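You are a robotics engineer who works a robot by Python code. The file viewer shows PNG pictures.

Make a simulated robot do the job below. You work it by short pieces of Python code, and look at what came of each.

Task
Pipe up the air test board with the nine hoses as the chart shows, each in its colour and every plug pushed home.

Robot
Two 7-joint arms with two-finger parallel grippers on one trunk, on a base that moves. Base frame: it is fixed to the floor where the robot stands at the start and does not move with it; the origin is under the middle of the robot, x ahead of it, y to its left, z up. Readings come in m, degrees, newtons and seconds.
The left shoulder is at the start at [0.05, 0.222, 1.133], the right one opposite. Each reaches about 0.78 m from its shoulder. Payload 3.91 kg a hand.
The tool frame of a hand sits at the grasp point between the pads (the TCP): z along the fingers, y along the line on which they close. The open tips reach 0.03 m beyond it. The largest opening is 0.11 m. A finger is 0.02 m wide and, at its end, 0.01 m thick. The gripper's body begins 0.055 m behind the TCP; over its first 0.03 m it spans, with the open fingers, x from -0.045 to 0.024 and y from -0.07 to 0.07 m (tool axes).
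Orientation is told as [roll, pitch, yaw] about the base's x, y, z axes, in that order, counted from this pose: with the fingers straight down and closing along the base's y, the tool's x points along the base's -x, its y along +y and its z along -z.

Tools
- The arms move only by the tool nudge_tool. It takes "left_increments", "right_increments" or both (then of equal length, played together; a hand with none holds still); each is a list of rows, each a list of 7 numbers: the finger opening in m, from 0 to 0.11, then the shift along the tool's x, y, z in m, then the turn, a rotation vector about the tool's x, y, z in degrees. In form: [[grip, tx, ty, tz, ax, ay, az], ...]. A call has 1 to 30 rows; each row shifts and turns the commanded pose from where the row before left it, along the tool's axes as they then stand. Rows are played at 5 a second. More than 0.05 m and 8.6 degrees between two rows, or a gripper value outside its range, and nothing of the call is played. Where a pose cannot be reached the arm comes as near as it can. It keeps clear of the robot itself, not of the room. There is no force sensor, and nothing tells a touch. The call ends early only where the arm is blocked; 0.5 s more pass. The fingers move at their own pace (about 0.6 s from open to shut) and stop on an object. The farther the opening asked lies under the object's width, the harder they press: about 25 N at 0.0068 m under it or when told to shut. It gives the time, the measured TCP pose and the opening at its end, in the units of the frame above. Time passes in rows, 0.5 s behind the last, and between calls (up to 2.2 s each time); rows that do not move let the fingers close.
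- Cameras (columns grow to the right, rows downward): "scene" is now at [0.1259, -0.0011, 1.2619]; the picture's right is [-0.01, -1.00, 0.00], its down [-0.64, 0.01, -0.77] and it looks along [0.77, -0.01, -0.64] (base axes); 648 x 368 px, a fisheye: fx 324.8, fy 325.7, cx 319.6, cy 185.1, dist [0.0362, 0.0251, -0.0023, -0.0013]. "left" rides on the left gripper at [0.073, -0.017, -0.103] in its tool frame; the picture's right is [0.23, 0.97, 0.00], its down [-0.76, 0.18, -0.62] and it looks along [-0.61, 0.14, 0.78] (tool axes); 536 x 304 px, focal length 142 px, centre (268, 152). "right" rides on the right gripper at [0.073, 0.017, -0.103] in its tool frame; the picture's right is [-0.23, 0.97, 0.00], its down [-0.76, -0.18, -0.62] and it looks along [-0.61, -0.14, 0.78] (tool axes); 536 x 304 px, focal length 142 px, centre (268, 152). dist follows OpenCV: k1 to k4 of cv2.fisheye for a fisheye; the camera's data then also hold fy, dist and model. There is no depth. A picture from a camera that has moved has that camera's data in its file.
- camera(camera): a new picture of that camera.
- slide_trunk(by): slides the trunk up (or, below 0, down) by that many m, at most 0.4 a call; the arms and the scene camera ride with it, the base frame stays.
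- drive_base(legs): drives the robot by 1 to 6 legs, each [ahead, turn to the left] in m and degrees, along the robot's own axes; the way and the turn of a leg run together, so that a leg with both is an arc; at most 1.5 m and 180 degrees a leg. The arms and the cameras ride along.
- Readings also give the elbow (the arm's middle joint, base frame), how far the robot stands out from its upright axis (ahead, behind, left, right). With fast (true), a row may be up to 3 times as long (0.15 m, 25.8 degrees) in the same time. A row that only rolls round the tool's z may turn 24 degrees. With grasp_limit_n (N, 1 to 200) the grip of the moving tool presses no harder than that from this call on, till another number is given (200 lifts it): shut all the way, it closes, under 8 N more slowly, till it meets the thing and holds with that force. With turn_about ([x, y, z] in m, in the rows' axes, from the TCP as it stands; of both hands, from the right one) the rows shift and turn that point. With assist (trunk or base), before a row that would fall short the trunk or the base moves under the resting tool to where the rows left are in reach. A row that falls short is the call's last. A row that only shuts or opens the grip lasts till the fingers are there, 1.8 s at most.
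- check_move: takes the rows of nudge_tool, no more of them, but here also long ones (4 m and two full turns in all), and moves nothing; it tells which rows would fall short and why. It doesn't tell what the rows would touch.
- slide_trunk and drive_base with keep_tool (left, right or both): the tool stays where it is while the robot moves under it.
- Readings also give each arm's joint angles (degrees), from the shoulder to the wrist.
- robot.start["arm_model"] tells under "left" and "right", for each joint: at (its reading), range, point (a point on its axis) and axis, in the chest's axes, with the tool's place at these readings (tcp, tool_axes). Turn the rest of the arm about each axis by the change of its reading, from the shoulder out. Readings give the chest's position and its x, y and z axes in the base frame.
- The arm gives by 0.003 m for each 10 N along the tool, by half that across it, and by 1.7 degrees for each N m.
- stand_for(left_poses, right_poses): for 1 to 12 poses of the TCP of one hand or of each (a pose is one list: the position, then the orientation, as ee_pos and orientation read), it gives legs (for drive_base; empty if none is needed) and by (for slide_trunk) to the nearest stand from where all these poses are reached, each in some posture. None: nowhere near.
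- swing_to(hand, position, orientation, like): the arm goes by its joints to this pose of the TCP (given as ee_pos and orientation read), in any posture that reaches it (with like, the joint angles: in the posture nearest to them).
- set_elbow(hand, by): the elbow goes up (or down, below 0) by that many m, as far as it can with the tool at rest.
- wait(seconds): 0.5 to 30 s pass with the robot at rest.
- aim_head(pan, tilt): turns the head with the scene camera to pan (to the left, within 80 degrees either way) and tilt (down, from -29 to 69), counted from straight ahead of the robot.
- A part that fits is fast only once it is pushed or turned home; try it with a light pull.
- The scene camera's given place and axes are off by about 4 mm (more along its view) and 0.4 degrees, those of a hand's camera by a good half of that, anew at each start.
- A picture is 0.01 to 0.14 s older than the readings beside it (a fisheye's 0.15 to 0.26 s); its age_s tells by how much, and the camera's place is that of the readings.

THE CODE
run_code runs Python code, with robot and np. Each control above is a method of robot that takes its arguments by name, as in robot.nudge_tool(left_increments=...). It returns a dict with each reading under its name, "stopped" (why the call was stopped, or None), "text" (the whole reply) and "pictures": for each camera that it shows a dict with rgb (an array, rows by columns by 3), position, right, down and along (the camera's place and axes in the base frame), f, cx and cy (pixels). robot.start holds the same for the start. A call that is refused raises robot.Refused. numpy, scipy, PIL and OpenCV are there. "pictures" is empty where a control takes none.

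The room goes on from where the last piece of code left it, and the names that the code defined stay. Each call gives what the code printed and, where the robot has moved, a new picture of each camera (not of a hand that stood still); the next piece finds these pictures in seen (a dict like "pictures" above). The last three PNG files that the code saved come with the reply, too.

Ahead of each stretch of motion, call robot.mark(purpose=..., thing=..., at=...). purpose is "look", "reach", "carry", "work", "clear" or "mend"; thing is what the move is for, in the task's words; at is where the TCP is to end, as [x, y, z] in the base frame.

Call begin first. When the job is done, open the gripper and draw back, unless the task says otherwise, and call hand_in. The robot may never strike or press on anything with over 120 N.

Request:
begin()

```text
The code runs in /workdir/runs/start0.
time: 0.0
left_ee_pos: [0.4436, 0.2428, 1.1242]
left_orientation: [-0.1, 0.0, 0.1]
left_gripper_width: 0.1103
left_joint angles: [104.9, 47.2, -76.1, 92.5, -77.8, 114.0, -130.8]
left_elbow: [0.2591, 0.4262, 1.1943]
right_ee_pos: [0.2698, -0.0724, 1.1536]
right_orientation: [0.2, 0.0, -0.1]
right_gripper_width: 0.1099
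right_joint angles: [110.6, 26.7, -64.9, 117.2, -56.1, 109.5, -79.1]
right_elbow: [0.308, -0.3399, 1.2374]
trunk travel left (down, up): [-0.375, 0.107]
robot x, y, heading: [0.0012, 0.0011, 0.1]
stands out: [0.492, 0.293, 0.496, 0.406]
chest position: [-0.0003, 0.0001, 1.1328]
chest axes: [[1.0, 0.0, 0.0], [0.0, 1.0, 0.0], [0.0, 0.0, 1.0]]
head pan, tilt: [-0.7, 40.1]
at 0 s; pictures: scene, right, left
```

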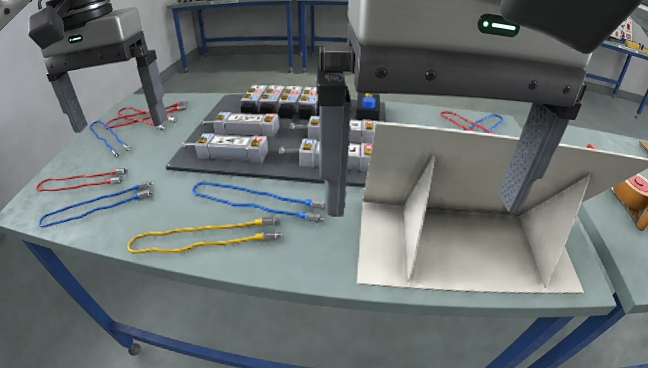

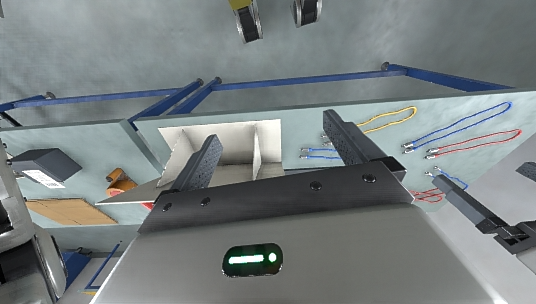

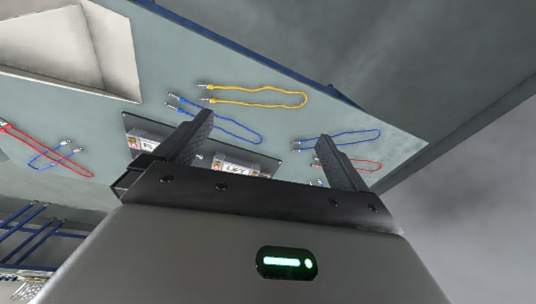

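```python
import numpy as np, cv2, json
from PIL import Image
s=robot.start
for k,v in s.items():
    if k not in('pictures',): print(k, ':', v if k!='text' else '')
for k,p in s['pictures'].items():
    print(k,{a:(b if a!='rgb' else b.shape) for a,b in p.items()})
im=Image.fromarray(s['pictures']['scene']['rgb']); im.resize((648*3,368*3),Image.LANCZOS).save('a.png')
print([m for m in dir(robot) if not m.startswith('_')])
```

```text
stopped : None
text : 
time : 0.0
left_ee_pos : [0.4436, 0.2428, 1.1242]
left_orientation : [-0.1, 0.0, 0.1]
left_gripper_width : 0.1103
left_joint angles : [104.9, 47.2, -76.1, 92.5, -77.8, 114.0, -130.8]
left_elbow : [0.2591, 0.4262, 1.1943]
right_ee_pos : [0.2698, -0.0724, 1.1536]
right_orientation : [0.2, 0.0, -0.1]
right_gripper_width : 0.1099
right_joint angles : [110.6, 26.7, -64.9, 117.2, -56.1, 109.5, -79.1]
right_elbow : [0.308, -0.3399, 1.2374]
trunk travel left (down, up) : [-0.375, 0.107]
robot x, y, heading : [0.0012, 0.0011, 0.1]
stands out : [0.492, 0.293, 0.496, 0.406]
chest position : [-0.0003, 0.0001, 1.1328]
chest axes : [[1.0, 0.0, 0.0], [0.0, 1.0, 0.0], [0.0, 0.0, 1.0]]
head pan, tilt : [-0.7, 40.1]
arm_model : {'left': {'at': [104.93, 47.17, -76.1, 92.47, -77.78, 114.02, -130.75], 'range': [[-66.0, 170.0], [-23.0, 147.0], [-147.0, 147.0], [2.0, 144.0], [-164.0, 164.0], [-115.0, 115.0], [-172.0, 172.0]], 'point': [[0.05, 0.1578, 0.0], [0.05, 0.2222, 0.0], [0.1087, 0.2877, 0.0156], [0.258, 0.4273, 0.0604], [0.3267, 0.3777, 0.1018], [0.4436, 0.2423, 0.1816], [0.4436, 0.2423, 0.1266]], 'axis': [[0.0, -1.0, 0.0], [-0.2576, 0.0, 0.9663], [-0.6569, -0.7333, -0.1751], [0.4202, -0.1633, -0.8926], [-0.597, 0.691, -0.4075], [0.7568, 0.6536, -0.0004], [0.0001, 0.0006, 1.0]], 'slides': [False, False, False, False, False, False, False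], 'tcp': [0.4436, 0.2422, -0.0084], 'tool_axes': [[-1.0, -0.0011, 0.0001], [-0.0011, 1.0, -0.0006], [-0.0001, -0.0006, -1.0]]}, 'right': {'at': [110.58, 26.66, -64.9, 117.21, -56.11, 109.5, -79.1], 'range': [[-66.0, 170.0], [-23.0, 147.0], [-147.0, 147.0], [2.0, 144.0], [-164.0, 164.0], [-115.0, 115.0], [-172.0, 172.0]], 'point': [[0.05, -0.1578, 0.0], [0.05, -0.2222, 0.0], [0.1247, -0.2623, 0.028], [0.3036, -0.3396, 0.1043], [0.3043, -0.2549, 0.1458], [0.2697, -0.0738, 0.2117], [0.2697, -0.0736, 0.1567]], 'axis': [[0.0, -1.0, 0.0], [0.3515, 0.0, -0.9362], [0.8367, -0.4487, 0.3141], [-0.4965, -0.379, 0.7809], [-0.1768, 0.9249, 0.3366], [-0.9823, -0.1873, -0.0013], [0.0008, 0.0031, -1.0]], 'slides': [False, False, False, False, False, False, False], 'tcp': [0.2698, -0.0732, 0.0217], 'tool_axes': [[-1.0, 0.0019, -0.0008], [0.0019, 1.0, 0.0031], [0.0008, 0.0031, -1.0]]}}
scene {'position': array([ 1.2590e-01, -1.1000e-03,  1.2619e+00]), 'right': array([-0.013 , -0.9999,  0.    ]), 'down': array([-0.6435,  0.0084, -0.7654]), 'along': array([ 0.7653, -0.01  , -0.6436]), 'f': 324.8, 'cx': 319.6, 'cy': 185.1, 'fy': 325.7, 'dist': array([ 0.0362,  0.0251, -0.0023, -0.0013]), 'model': 'fisheye', 'age_s': 0.196, 'rgb': (368, 648, 3)}
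right {'position': array([ 0.197 , -0.0552,  1.2575]), 'right': array([0.2299, 0.9732, 0.0025]), 'down': array([ 0.7615, -0.1815,  0.6223]), 'along': array([ 0.6061, -0.1411, -0.7827]), 'f': 142.3, 'cx': 268.0, 'cy': 152.0, 'age_s': 0.107, 'rgb': (304, 536, 3)}
left {'position': array([0.3705, 0.2248, 1.2288]), 'right': array([-0.2272,  0.9738, -0.0018]), 'down': array([0.7618, 0.179 , 0.6227]), 'along': array([ 0.6067,  0.1401, -0.7825]), 'f': 142.3, 'cx': 268.0, 'cy': 152.0, 'age_s': 0.111, 'rgb': (304, 536, 3)}
['Refused', 'start']
at 0 s; pictures: a.png
```

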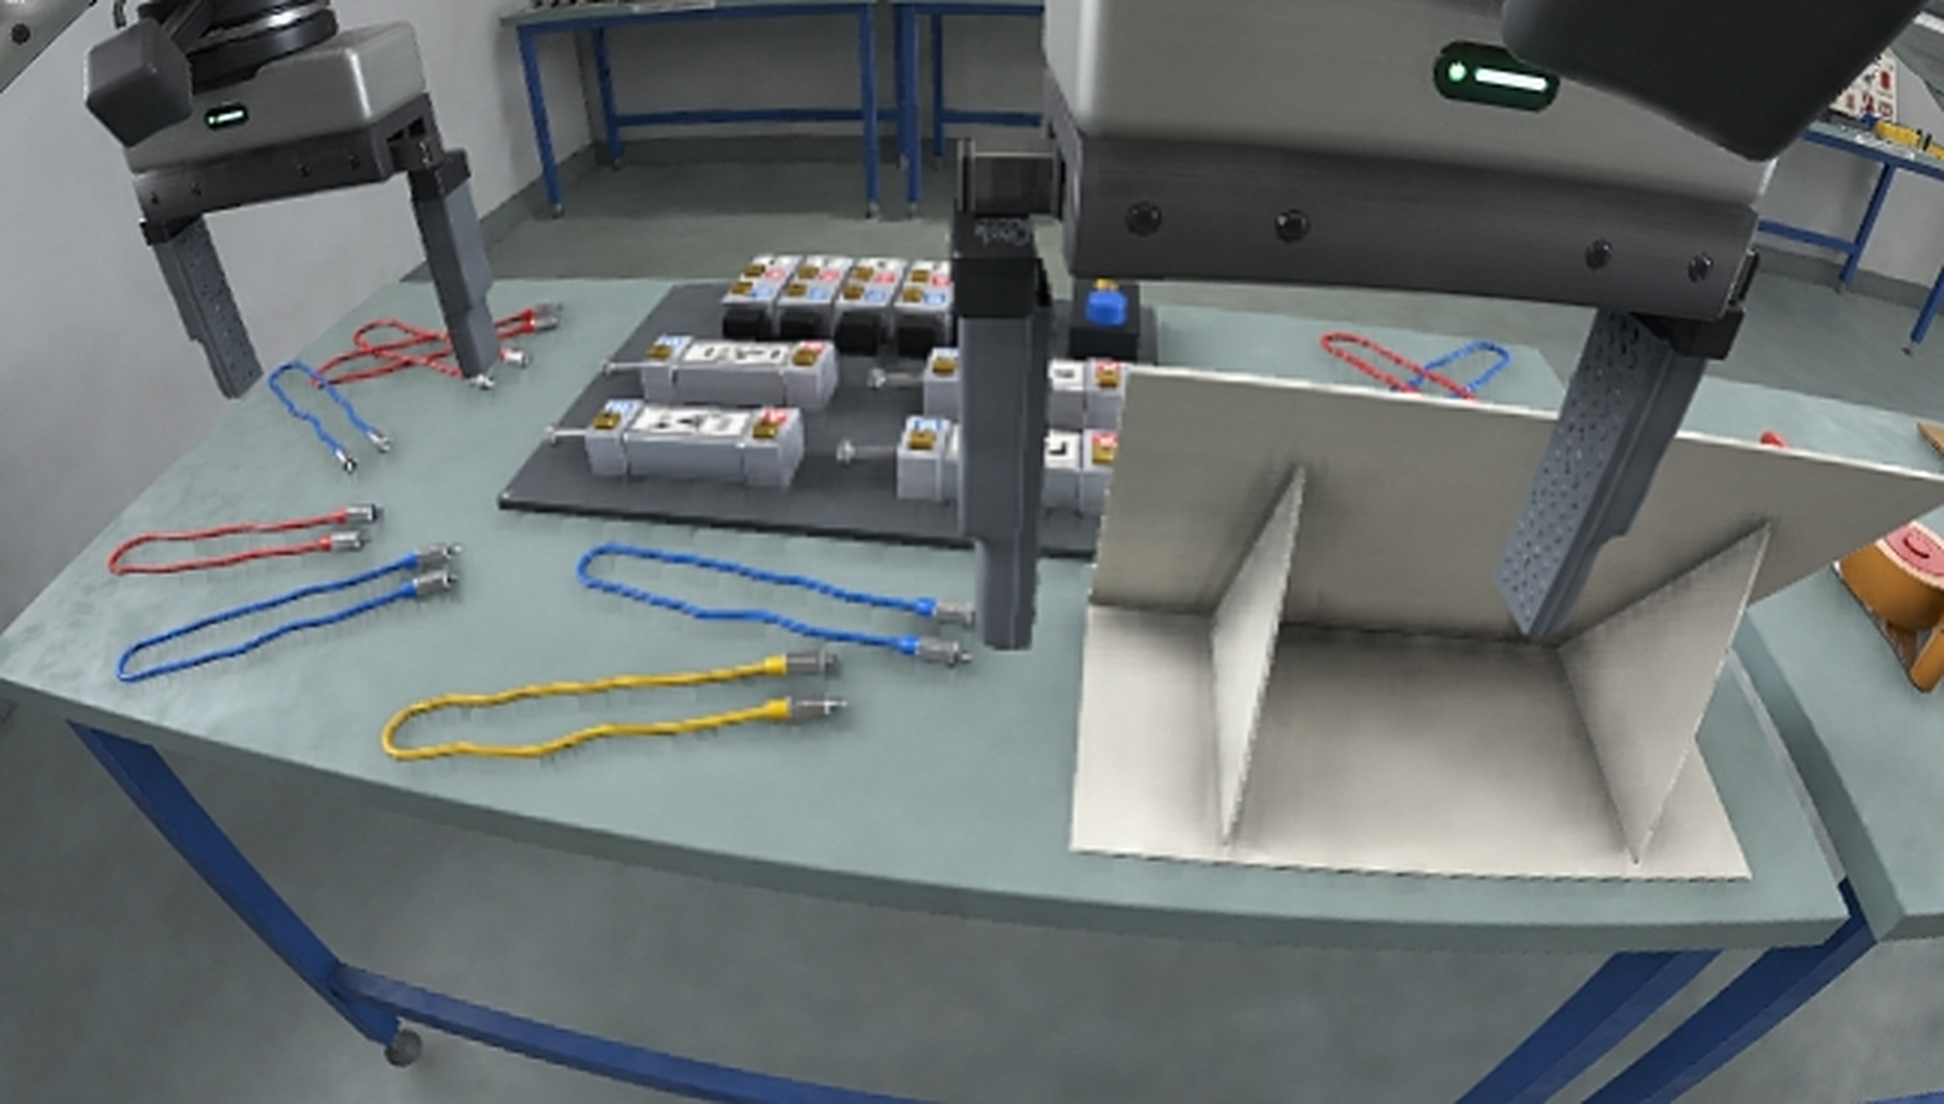

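```python
from scipy.spatial.transform import Rotation as Rot
from scipy.optimize import least_squares
np.set_printoptions(precision=4,suppress=True,linewidth=150)
def camR(p): return np.array([p['right'],p['down'],p['along']],float).T
def proj(p,X):
    X=np.asarray(X,float); sh=X.shape[:-1]; c=(X.reshape(-1,3)-np.asarray(p['position']))@camR(p)
    if p.get('model')=='fisheye':
        r=np.hypot(c[:,0],c[:,1]); th=np.arctan2(r,c[:,2]); k=p['dist']
        td=th*(1+k[0]*th**2+k[1]*th**4+k[2]*th**6+k[3]*th**8); s_=td/np.maximum(r,1e-9)
        u=p['cx']+p['f']*c[:,0]*s_; v=p['cy']+p['fy']*c[:,1]*s_
        bad=th>1.4
    else:
        z=np.maximum(c[:,2],1e-6); u=p['cx']+p['f']*c[:,0]/z; v=p['cy']+p['f']*c[:,1]/z; bad=c[:,2]<1e-3
    u=np.where(bad,-1e4,u); v=np.where(bad,-1e4,v)
    return np.stack([u,v],-1).reshape(sh+(2,))
def ray(p,uv):
    u,v=uv
    if p.get('model')=='fisheye':
        x=(u-p['cx'])/p['f']; y=(v-p['cy'])/p['fy']; td=np.hypot(x,y); th=td; k=p['dist']
        for i in range(30): th=td/(1+k[0]*th**2+k[1]*th**4+k[2]*th**6+k[3]*th**8)
        d=np.array([x/max(td,1e-9)*np.sin(th),y/max(td,1e-9)*np.sin(th),np.cos(th)])
    else:
        d=np.array([(u-p['cx'])/p['f'],(v-p['cy'])/p['f'],1.0])
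    d=camR(p)@d; return d/np.linalg.norm(d)
def onz(p,uv,z):
    d=ray(p,uv); o=np.asarray(p['position']); return o+d*(z-o[2])/d[2]
def tri(obs):
    A=np.zeros((3,3)); b=np.zeros(3)
    for p,uv in obs:
        d=ray(p,uv); M=np.eye(3)-np.outer(d,d); A+=M; b+=M@np.asarray(p['position'])
    X=np.linalg.solve(A,b); return X,[np.round(proj(p,X)-uv,1).tolist() for p,uv in obs]
def crop(p,box,sc,name=None,grid=0):
    rgb=p['rgb'] if isinstance(p,dict) else p
    x0,y0,x1,y1=box
    # output pixel (i,j) <-> source x0+i/sc
    W=int((x1-x0)*sc);H=int((y1-y0)*sc)
    M=np.array([[1/sc,0,x0],[0,1/sc,y0]],float)
    o=cv2.warpAffine(np.ascontiguousarray(rgb),M,(W,H),flags=cv2.INTER_CUBIC|cv2.WARP_INVERSE_MAP)
    if grid:
        for x in range(int(np.ceil(x0/grid))*grid,int(x1),grid):
            cv2.line(o,(int((x-x0)*sc),0),(int((x-x0)*sc),10),(255,255,0),1); cv2.putText(o,str(x),(int((x-x0)*sc)+2,22),0,0.4,(255,255,0),1)
        for y in range(int(np.ceil(y0/grid))*grid,int(y1),grid):
            cv2.line(o,(0,int((y-y0)*sc)),(10,int((y-y0)*sc)),(255,255,0),1); cv2.putText(o,str(y),(12,int((y-y0)*sc)+4),0,0.4,(255,255,0),1)
    if name: Image.fromarray(o).save(name)
    return o
P0=s['pictures']
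crop(P0['left'],(0,0,536,304),3,'b.png',50); crop(P0['right'],(0,0,536,304),3,'c.png',50)
```

```text
at 0 s; pictures: b.png, c.png
```

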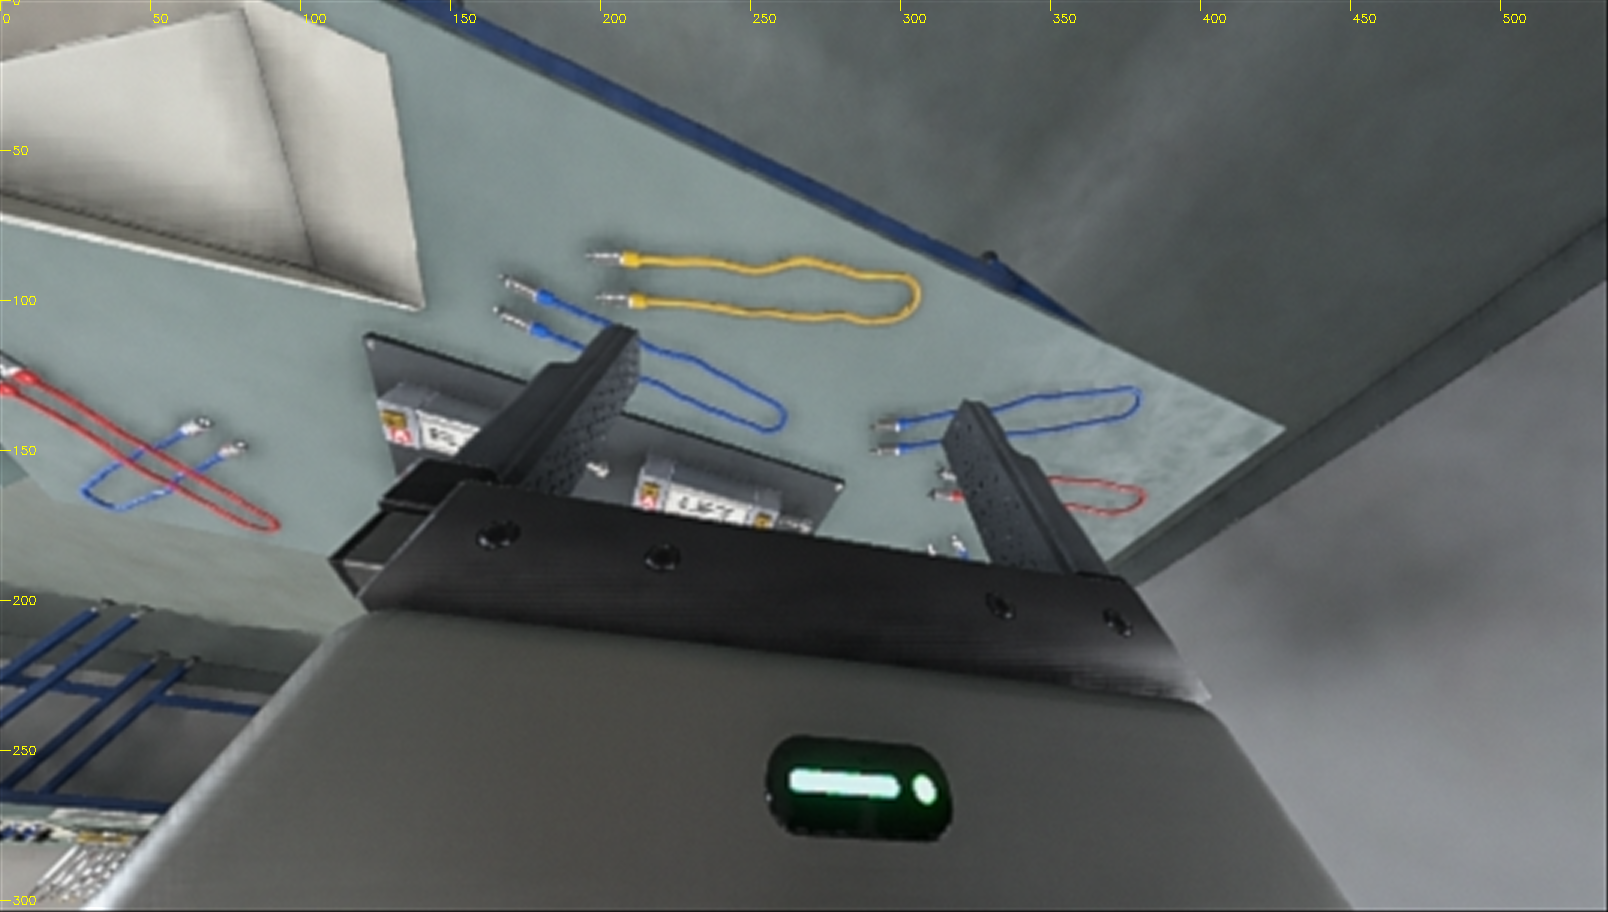

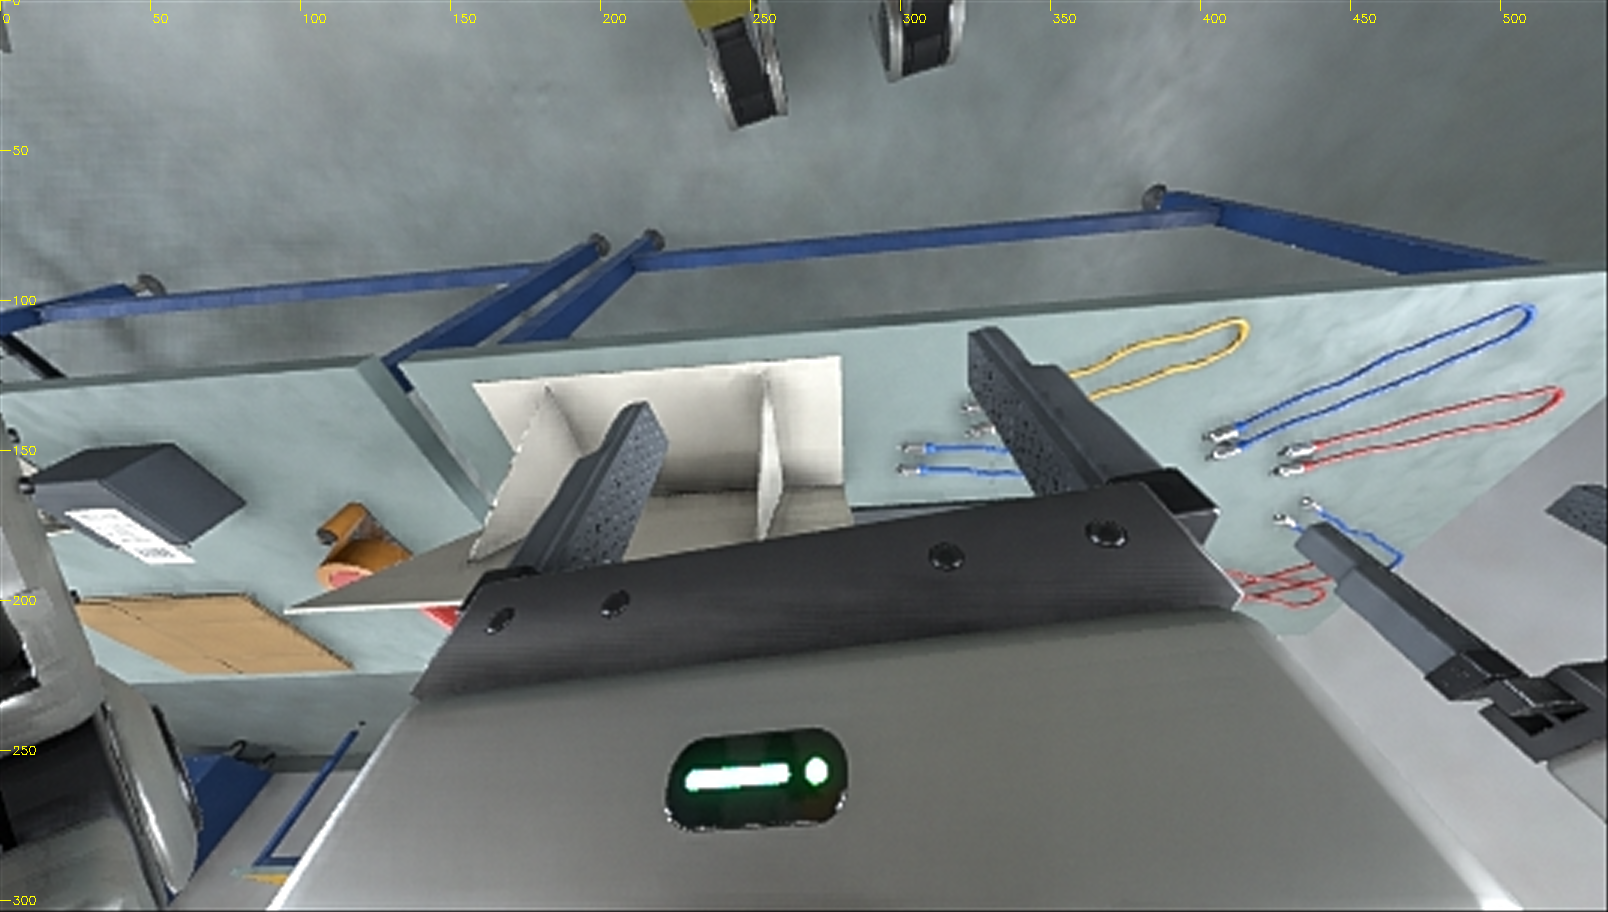

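```python
S,L,Rr=P0['scene'],P0['left'],P0['right']
t3=lambda x,y:((x+.5)/3-.5,(y+.5)/3-.5)
h3=lambda x,y:(x/3,y/3)
print('stand near-left',tri([(S,t3(1071,850)),(L,h3(387,54)),(Rr,h3(841,357))]))
print('yellow bend',tri([(S,t3(387,737)),(L,h3(917,295)),(Rr,h3(1246,328))]))
print('blue bend',tri([(S,t3(122,670)),(L,h3(1138,396)),(Rr,h3(1531,313))]))
print('board near left',tri([(S,t3(500,500)),(L,h3(845,483))]))
print('stand near-right',tri([(S,t3(1750,877)),(Rr,h3(472,383))]))
print('stand top right',tri([(S,t3(1944,478)),(Rr,h3(287,608))]))
print('stand top left',onz(S,t3(1128,366),1.0),onz(S,t3(1128,366),1.05))
print('table corner',tri([(S,t3(1846,912)),(Rr,h3(397,361))]))
print('leg foot',tri([(S,t3(402,1048)),(L,h3(990,257)),(Rr,h3(1153,196))]))
```

```text
stand near-left (array([ 0.4036, -0.0621,  0.8291]), [[-0.3, -0.2], [-0.2, 0.3], [-0.1, -0.3]])
yellow bend (array([0.473 , 0.3552, 0.8257]), [[-0.8, 0.2], [-0.1, -0.1], [-0.4, 0.4]])
blue bend (array([0.518 , 0.6257, 0.8294]), [[-0.9, -0.6], [-0.3, -0.1], [-1.0, -0.1]])
board near left (array([0.7077, 0.3546, 0.8337]), [[-0.2, 0.2], [-0.2, 0.1]])
stand near-right (array([ 0.3383, -0.4657,  0.8345]), [[0.5, 0.0], [0.3, 0.0]])
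stand top right (array([ 0.3375, -0.3767,  1.1217]), [[2.9, -2.4], [3.5, -2.1]])
stand top left [ 0.6006 -0.1012  1.    ] [ 0.51   -0.0821  1.05  ]
table corner (array([ 0.2898, -0.4902,  0.865 ]), [[0.9, -0.1], [0.7, -0.0]])
leg foot (array([0.5427, 0.7489, 0.0473]), [[-0.3, 1.2], [-0.9, 0.4], [0.8, -0.1]])
at 0 s; pictures: none, as the robot has not moved
```

```python
def ortho(p,z,xr,yr,ppm,name=None,grid=0.1):
    # picture up = +x, picture right = -y
    xs=xr[1]-np.arange(int((xr[1]-xr[0])*ppm))/ppm; ys=yr[1]-np.arange(int((yr[1]-yr[0])*ppm))/ppm
    Y,X=np.meshgrid(ys,xs); uv=proj(p,np.stack([X,Y,np.full_like(X,z)],-1)).astype(np.float32)
    o=cv2.remap(np.ascontiguousarray(p['rgb']),uv[...,0],uv[...,1],cv2.INTER_CUBIC)
    if grid:
        for x in np.arange(np.ceil(xr[0]/grid)*grid,xr[1],grid):
            r=int(round((xr[1]-x)*ppm)); cv2.line(o,(0,r),(12,r),(255,255,0),1); cv2.putText(o,'%.2f'%x,(14,r+4),0,0.4,(255,255,0),1)
            for y in np.arange(np.ceil(yr[0]/grid)*grid,yr[1],grid):
                cv2.circle(o,(int(round((yr[1]-y)*ppm)),r),1,(255,0,255),-1)
        for y in np.arange(np.ceil(yr[0]/grid)*grid,yr[1],grid):
            c=int(round((yr[1]-y)*ppm)); cv2.line(o,(c,0),(c,12),(255,255,0),1); cv2.putText(o,'%.2f'%y,(c-14,24),0,0.4,(255,255,0),1)
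    if name: Image.fromarray(o).save(name)
    return o
ortho(S,0.826,(0.2,1.5),(-1.0,1.0),850,'a.png'); ortho(L,0.826,(0.2,1.5),(-1.0,1.0),850,'b.png');ortho(S,0.0,(0.2,5),(-4,2.0),220,'c.png',0.5);
```

```text
at 0 s; pictures: a.png, b.png, c.png
```

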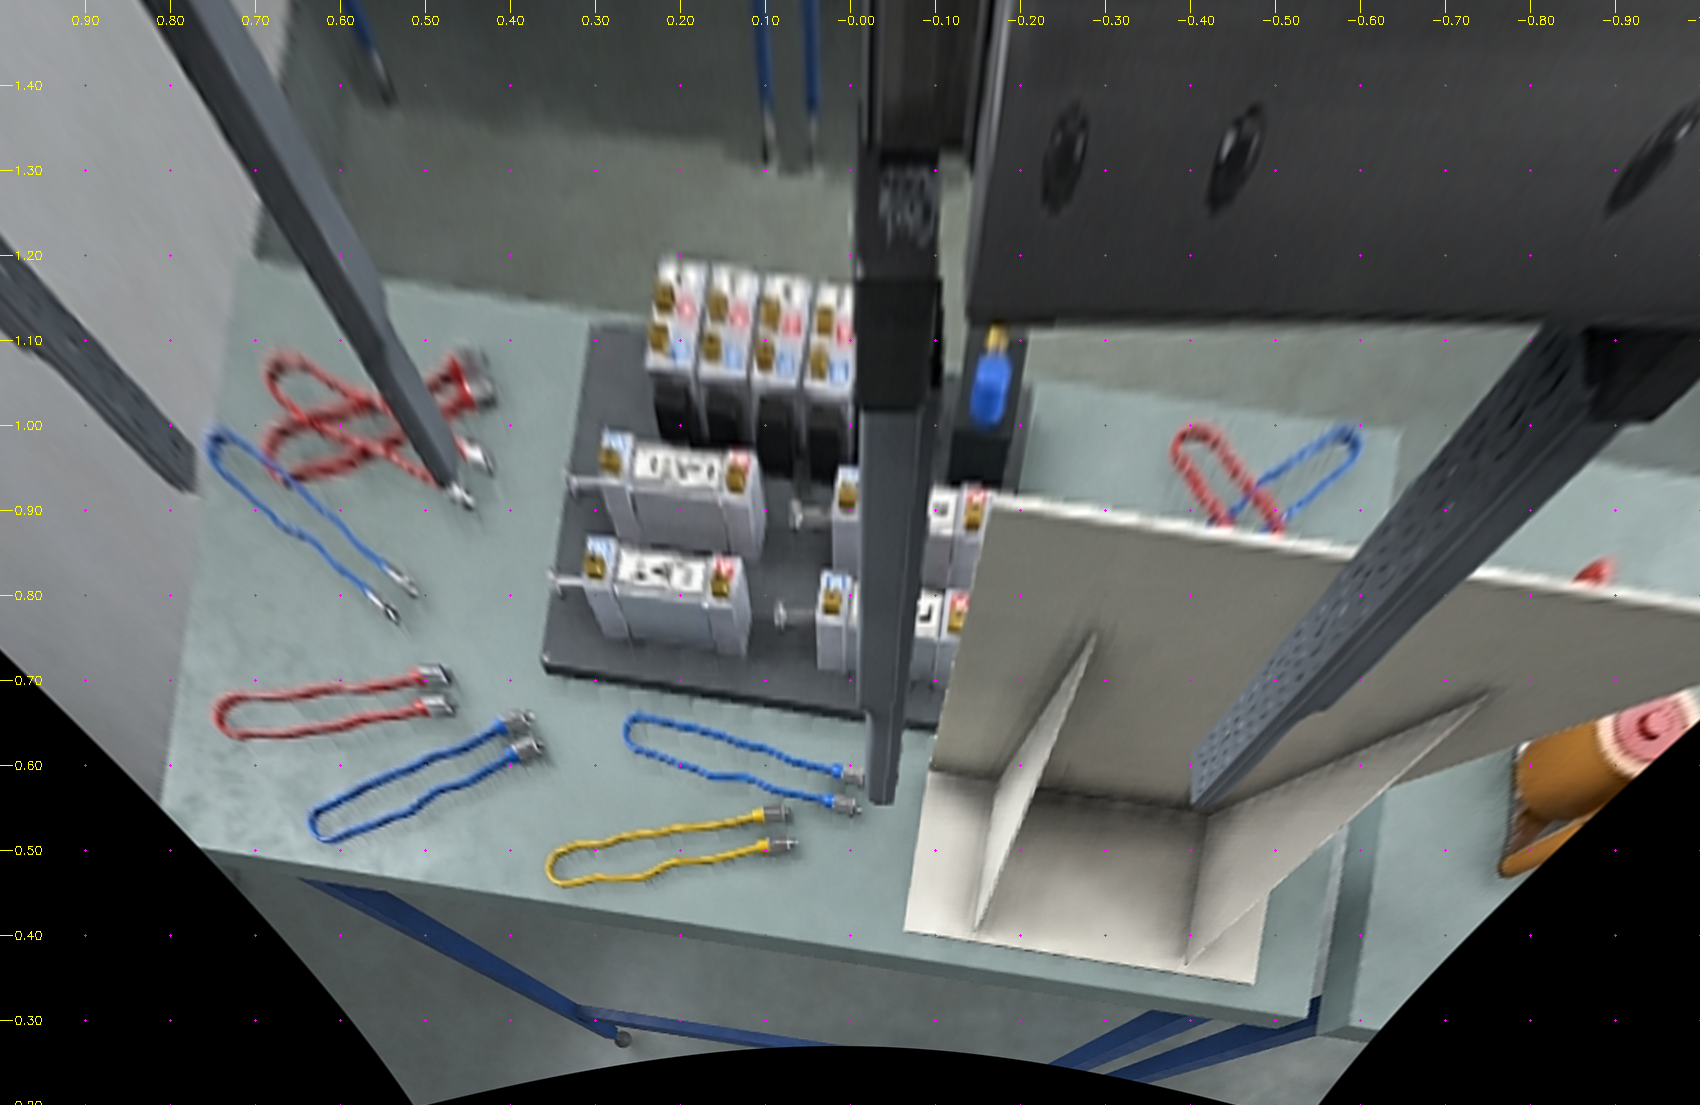

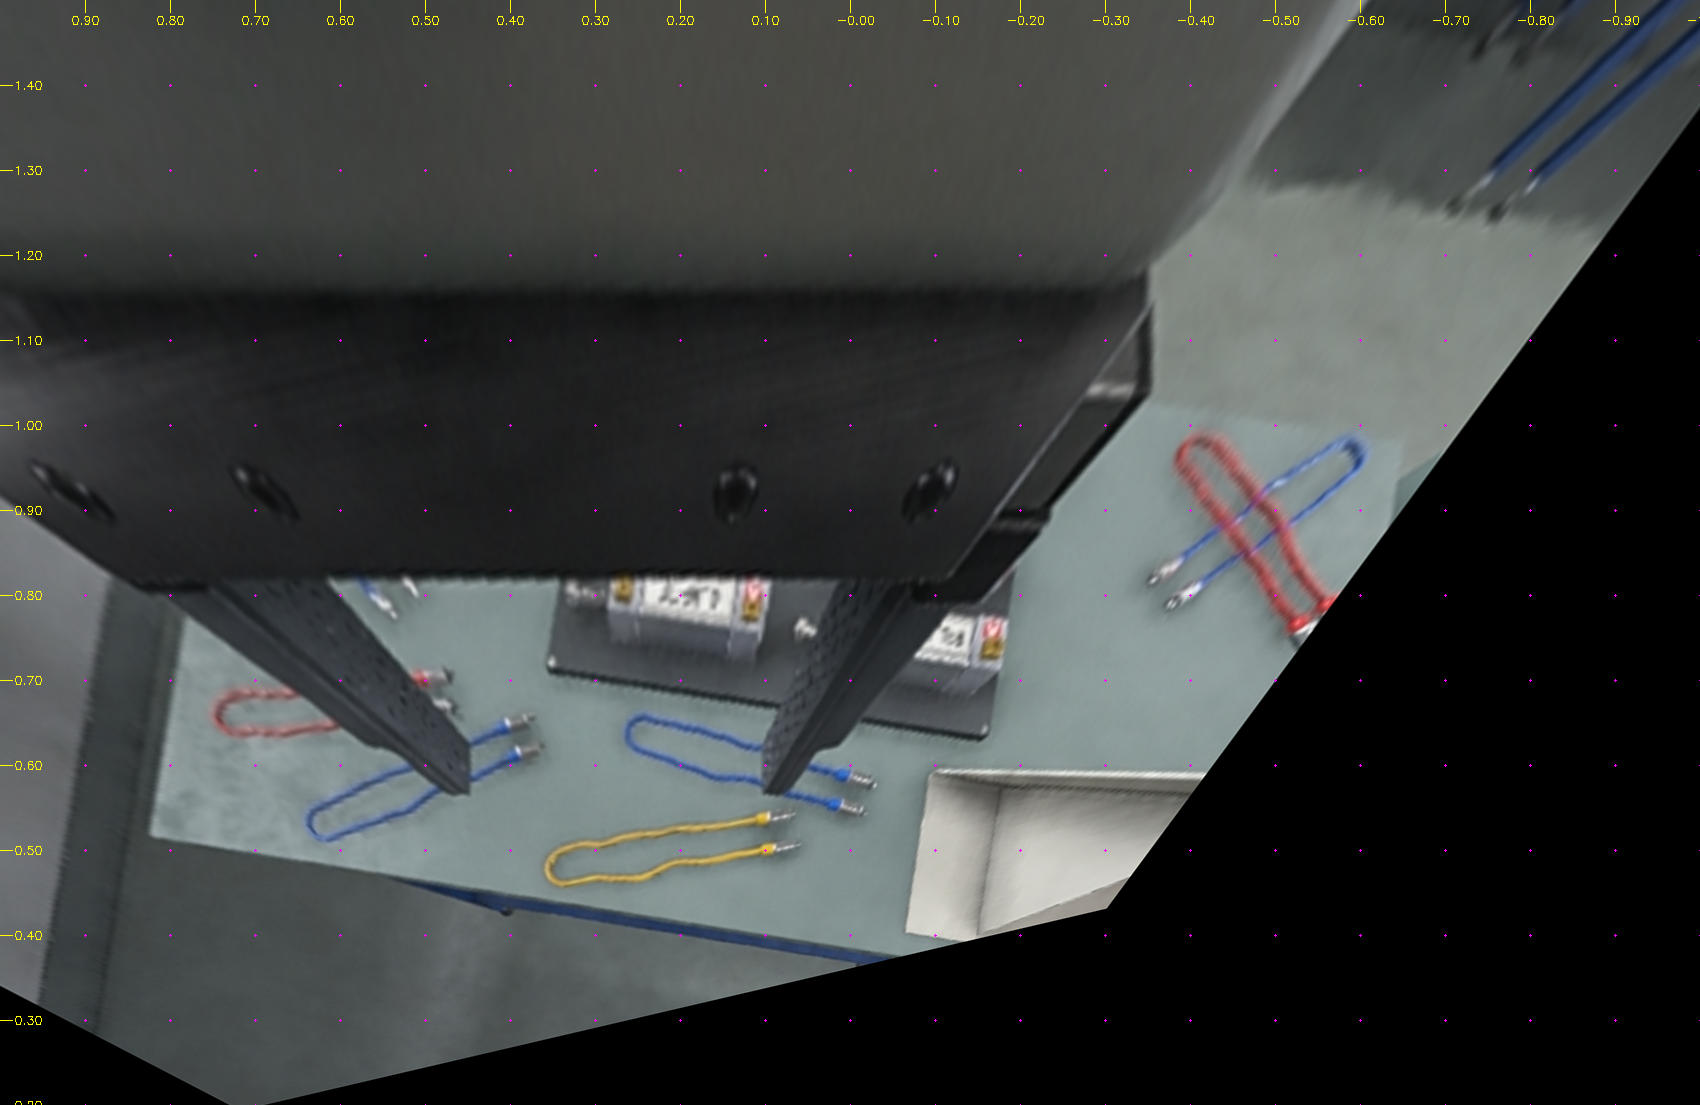

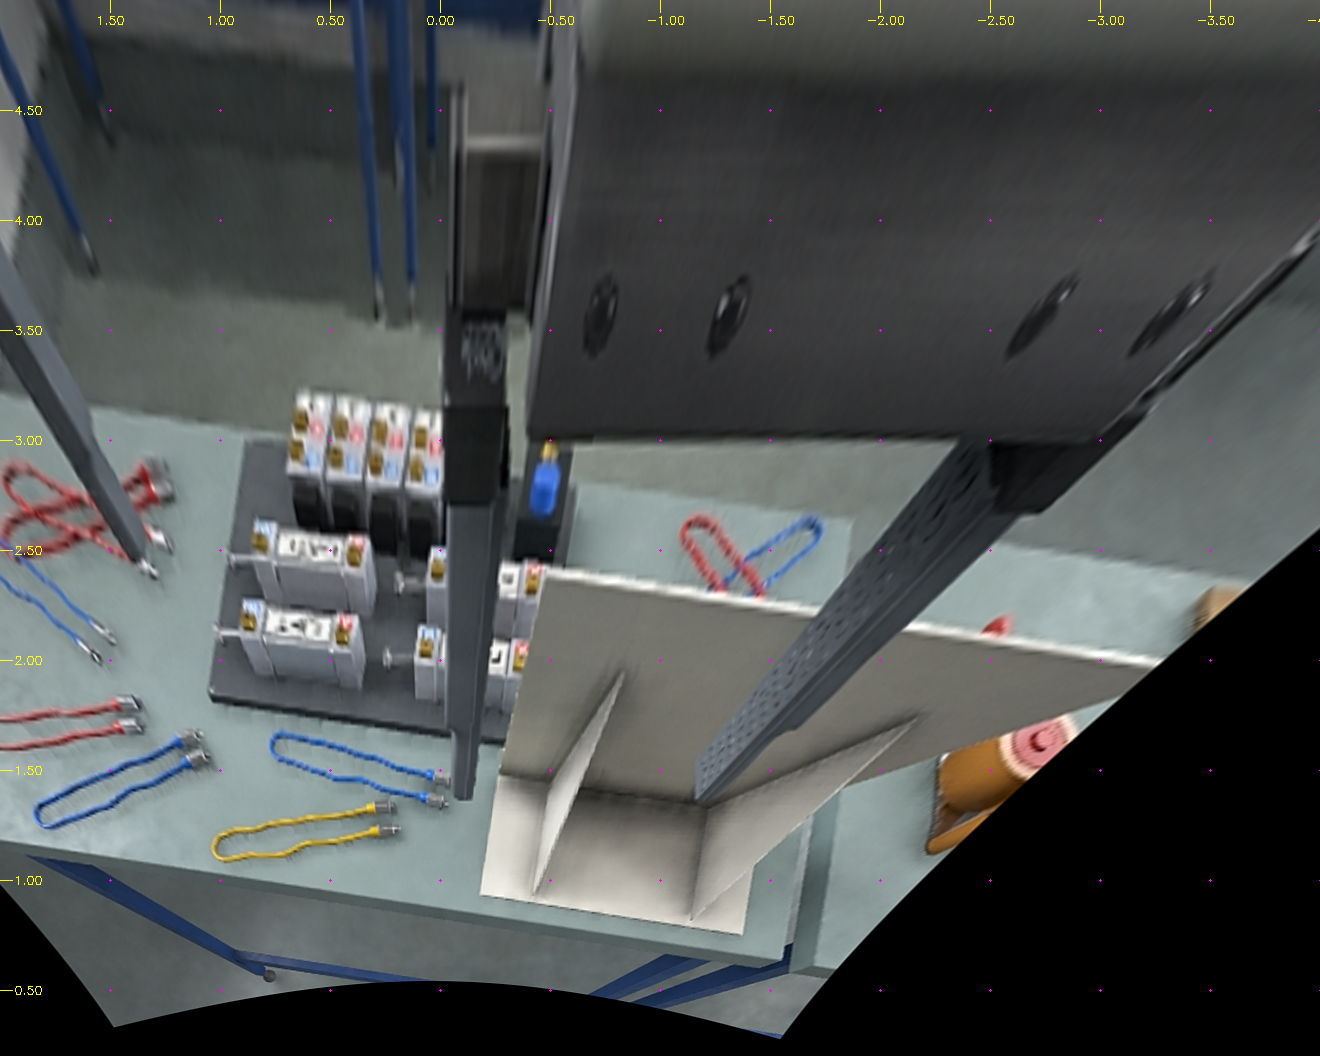

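```python
print(onz(Rr,(250,42),0.06),onz(Rr,(300,26),0.06))
robot.mark(purpose="look",thing="way round the bench to the chart",at=[0.27,-0.072,1.154])
r=robot.aim_head(pan=-75,tilt=22)
print(r['text'])
p=robot.camera(camera='scene')['pictures']['scene']; S1=p
crop(p,(0,0,648,368),3,'a.png',50);
```

```text
[ 0.186  -0.1726  0.06  ] [0.1822 0.159  0.06  ]
time: 1.9
left_ee_pos: [0.4436, 0.2428, 1.1242]
left_orientation: [-0.1, 0.0, 0.1]
left_gripper_width: 0.1103
left_joint angles: [104.9, 47.2, -76.1, 92.5, -77.8, 114.0, -130.8]
left_elbow: [0.2591, 0.4262, 1.1943]
right_ee_pos: [0.2698, -0.0724, 1.1536]
right_orientation: [0.2, 0.0, -0.1]
right_gripper_width: 0.1099
right_joint angles: [110.6, 26.7, -64.9, 117.2, -56.1, 109.5, -79.1]
right_elbow: [0.308, -0.3399, 1.2374]
trunk travel left (down, up): [-0.375, 0.107]
robot x, y, heading: [0.0012, 0.0011, 0.1]
stands out: [0.492, 0.293, 0.496, 0.406]
chest position: [-0.0003, 0.0001, 1.1328]
chest axes: [[1.0, 0.0, 0.0], [0.0, 1.0, 0.0], [0.0, 0.0, 1.0]]
head pan, tilt: [-75.1, 22.1]
at 2 s; pictures: scene, a.png
```

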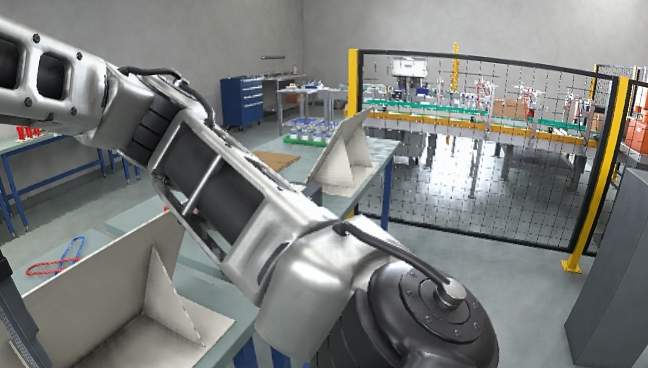

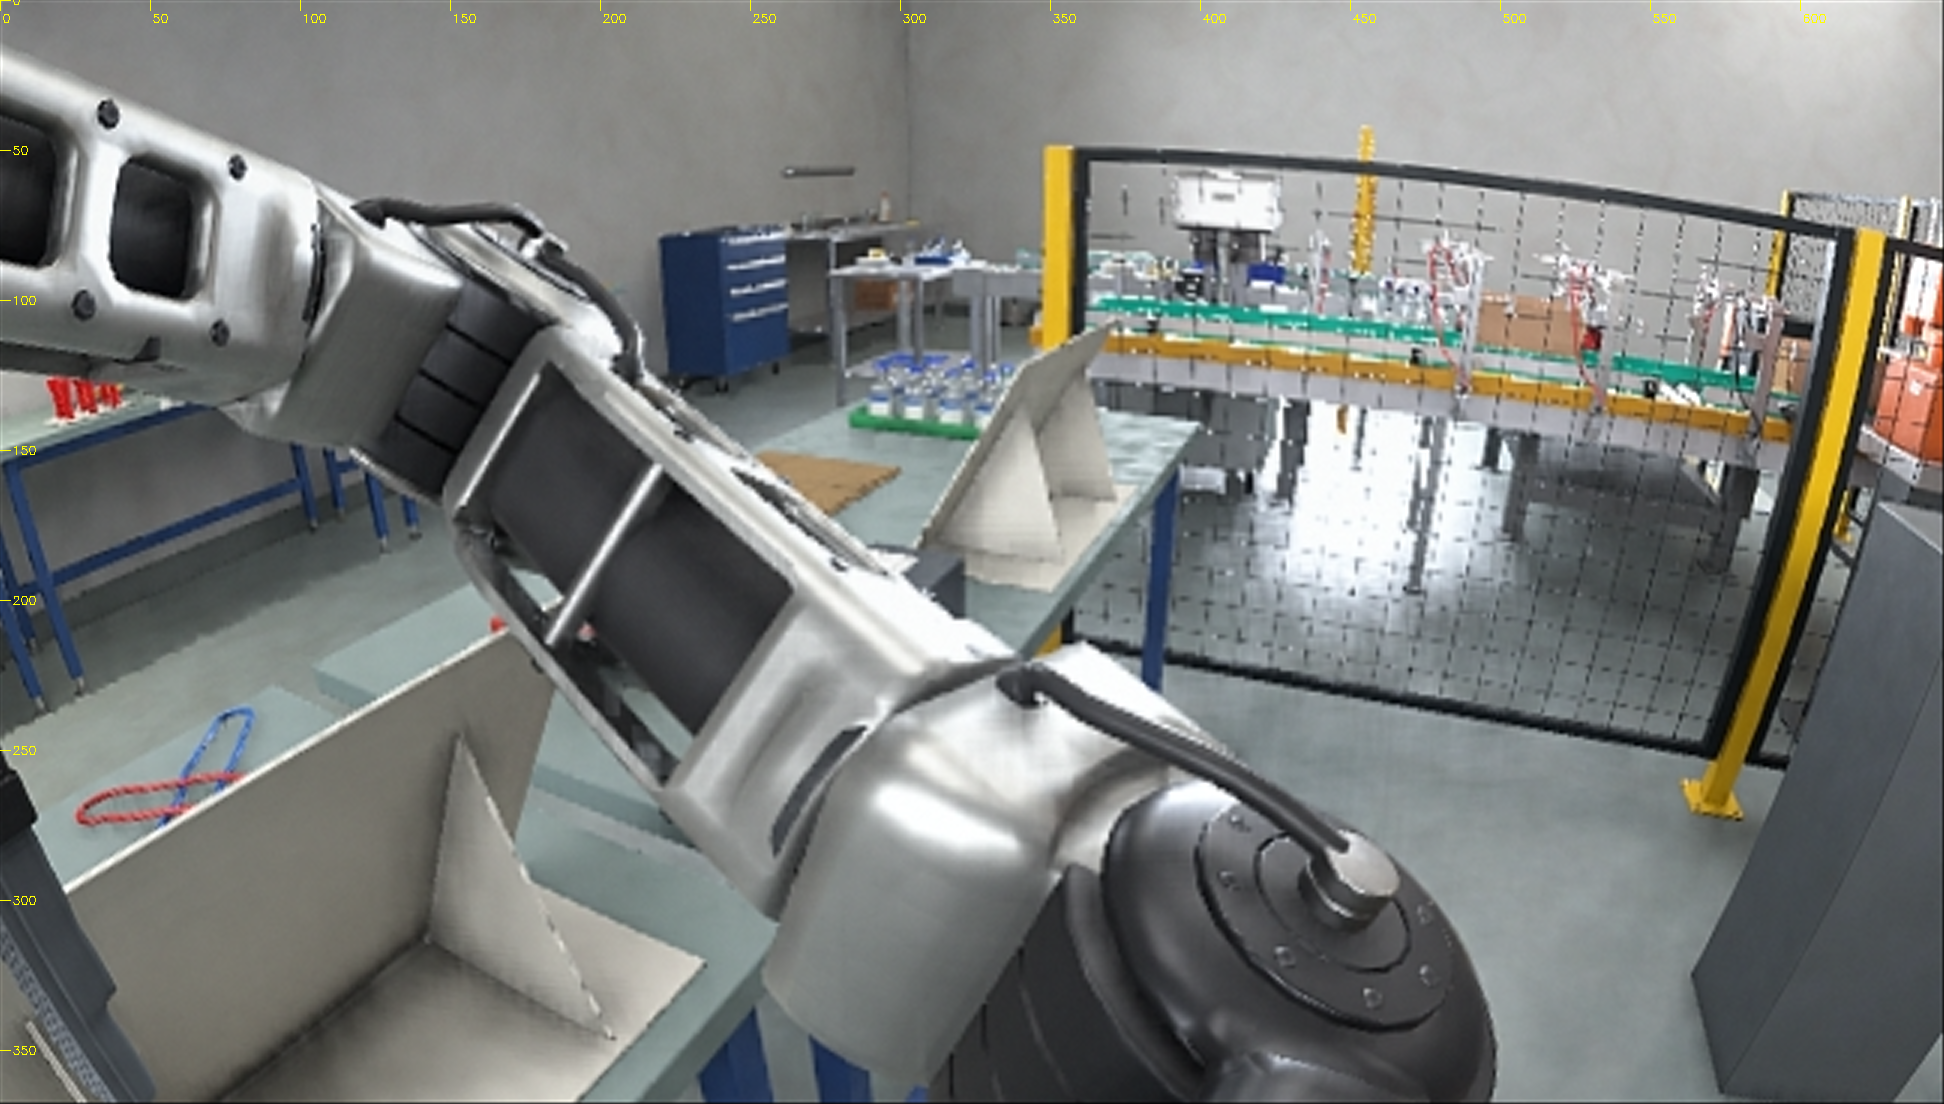

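```python
print('bench2 end back',onz(S1,(400,141),0.865),'front?',onz(S1,(290,131),0.865),'front near',onz(S1,(104,223),0.865))
print('fence post',onz(S1,(570,268),0),'fence left foot',onz(S1,(347,220),0), 'cab',onz(S1,(564,325),0),onz(S1,(573,364),0))
ortho(S1,0.0,(-2,4),(-5,1.0),180,'b.png',0.5);
```

```text
bench2 end back [ 0.0773 -1.8309  0.865 ] front? [ 0.7297 -1.8931  0.865 ] front near [ 0.8856 -0.6432  0.865 ]
fence post [-1.3131 -2.077   0.    ] fence left foot [ 0.4623 -2.4737  0.    ] cab [-1.0197 -1.469   0.    ] [-0.9708 -1.1783  0.    ]
at 2 s; pictures: b.png
```

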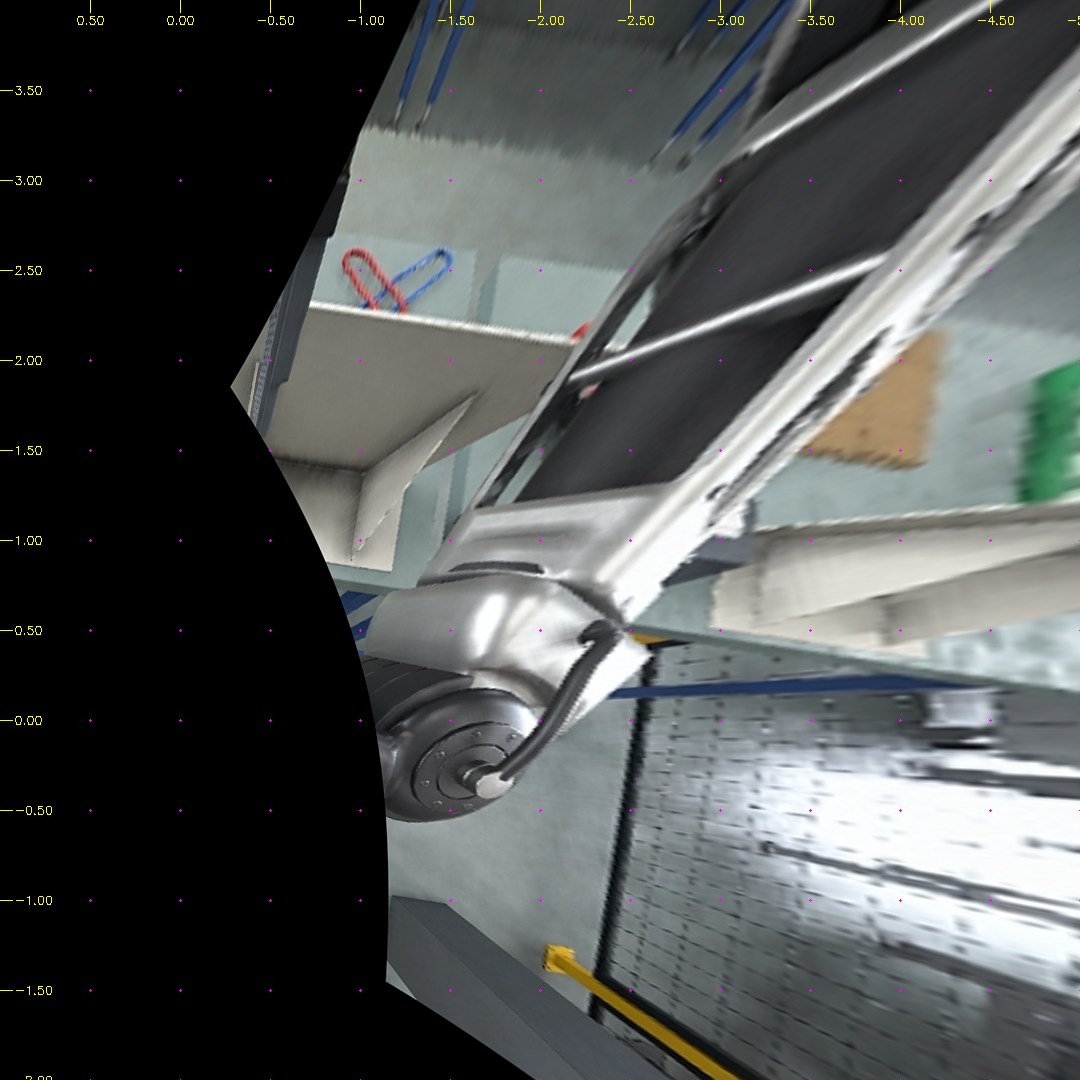

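```python
for uv in [(1607/3,215/3),(1290/3,432/3)]: print(onz(L,uv,0))
for uv in [t3(470,255),t3(590,165),t3(20,705)]: print(onz(S,uv,0))
ortho(L,0.0,(-2,4),(-2,4.0),160,'b.png',0.5);
```

```text
[0.0996 2.2459 0.    ]
[0.8281 2.082  0.    ]
[3.4182 1.8107 0.    ]
[4.4569 1.6554 0.    ]
[1.1423 2.0714 0.    ]
at 2 s; pictures: b.png
```

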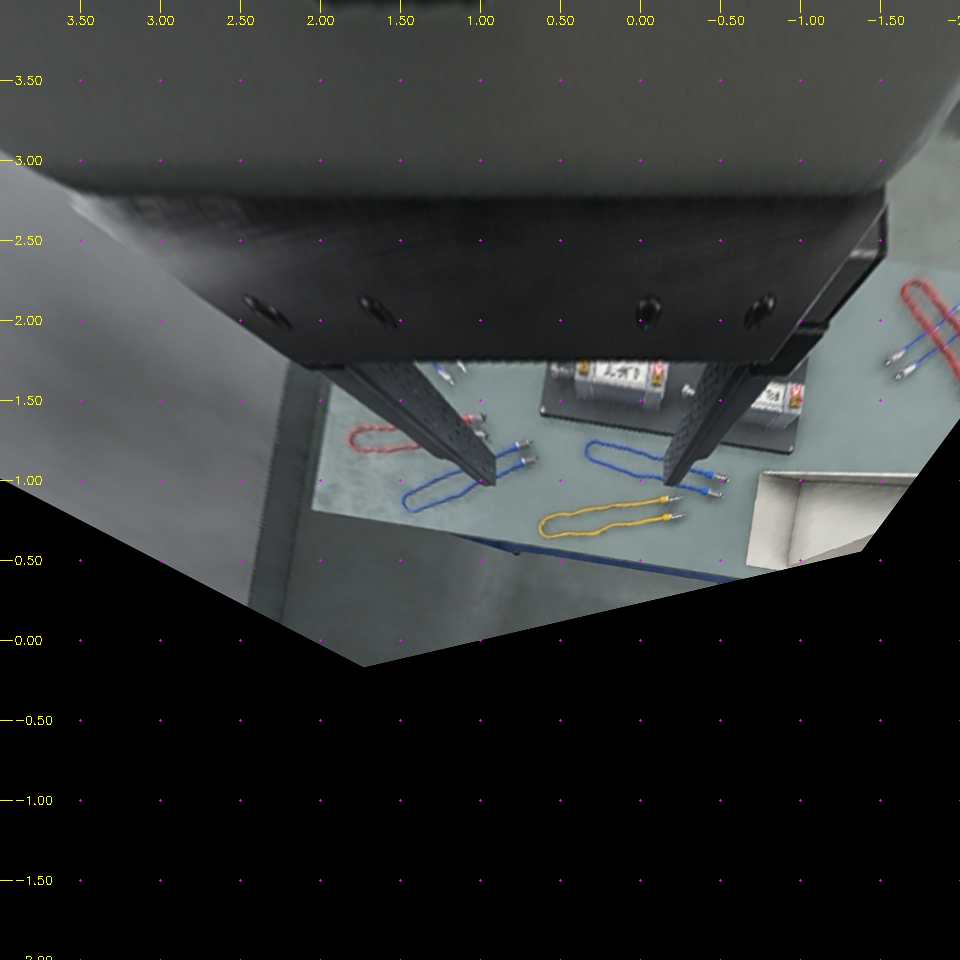

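```python
print('stand top R',tri([(S1,(185,199)),(Rr,h3(287,608))]))
robot.mark(purpose="reach",thing="working side of the air test board",at=[0.09,0.26,1.154])
r=robot.aim_head(pan=0,tilt=40)
r=robot.drive_base(legs=[[0,86]])
print(r['text'])
```

```text
stand top R (array([ 0.3634, -0.4399,  1.1005]), [[-0.0, -0.2], [0.1, -0.1]])
time: 7.8
left_ee_pos: [-0.2115, 0.4595, 1.1244]
left_orientation: [0.0, 0.0, 86.3]
left_gripper_width: 0.1103
left_joint angles: [104.9, 47.2, -76.1, 92.4, -77.8, 114.0, -130.8]
left_elbow: [-0.4078, 0.2887, 1.1933]
right_ee_pos: [0.0906, 0.2657, 1.1554]
right_orientation: [0.1, 0.0, 86.1]
right_gripper_width: 0.1099
right_joint angles: [110.6, 26.6, -64.9, 117.1, -56.2, 109.5, -79.1]
right_elbow: [0.3598, 0.2789, 1.2376]
trunk travel left (down, up): [-0.375, 0.107]
robot x, y, heading: [-0.0004, -0.0011, 86.2]
stands out: [0.492, 0.293, 0.495, 0.406]
chest position: [-0.0001, 0.0002, 1.1328]
chest axes: [[0.0656, 0.9978, -0.0001], [-0.9978, 0.0656, 0.0002], [0.0002, 0.0001, 1.0]]
head pan, tilt: [0.0, 40.1]
at 8 s; pictures: scene, right, left
```

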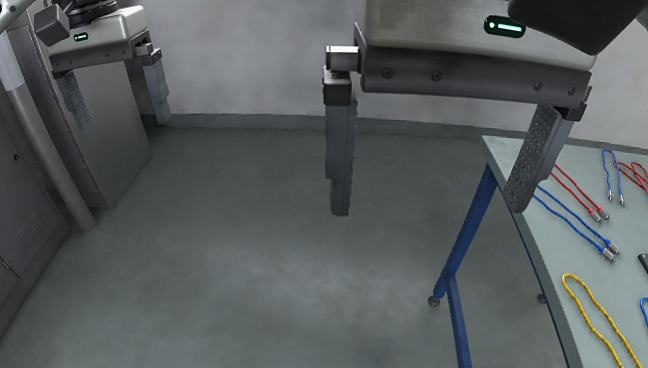

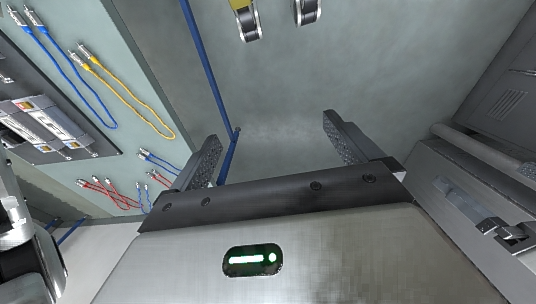

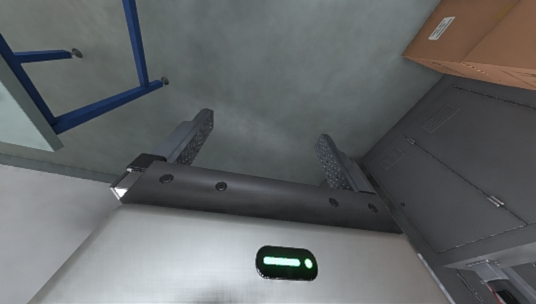

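```python
P2=dict(seen)
TH=np.radians(-8.75); U=np.array([np.cos(TH),np.sin(TH),0]); V=np.array([-np.sin(TH),np.cos(TH),0]); Z=np.array([0,0,1.])
RT=np.array([U,V,Z]).T
def toT(X): return np.asarray(X)@RT
def frT(X): return np.asarray(X)@RT.T
def camT(p):
    q=dict(p)
    for k in('position','right','down','along'): q[k]=toT(p[k])
    return q
ortho(camT(P2['scene']),0.0,(-1.6,2.2),(-0.3,2.8),300,'a.png',0.25);
print(toT(onz(P2['scene'],(88,230),0)),toT(onz(P2['scene'],(113,207),0)),toT(onz(P2['scene'],(152,155),0)),toT(onz(P2['scene'],(300,130),0)),toT(onz(P2['scene'],(482,136),0.826)))
print(toT(onz(P2['left'],(401,55),0)))
```

```text
[-1.484   1.0864  0.    ] [-1.4169  1.2954  0.    ] [-1.4172  1.8587  0.    ] [-0.3475  2.2579  0.    ] [0.3809 0.8948 0.826 ]
[-1.1883  0.138   0.    ]
at 8 s; pictures: a.png
```

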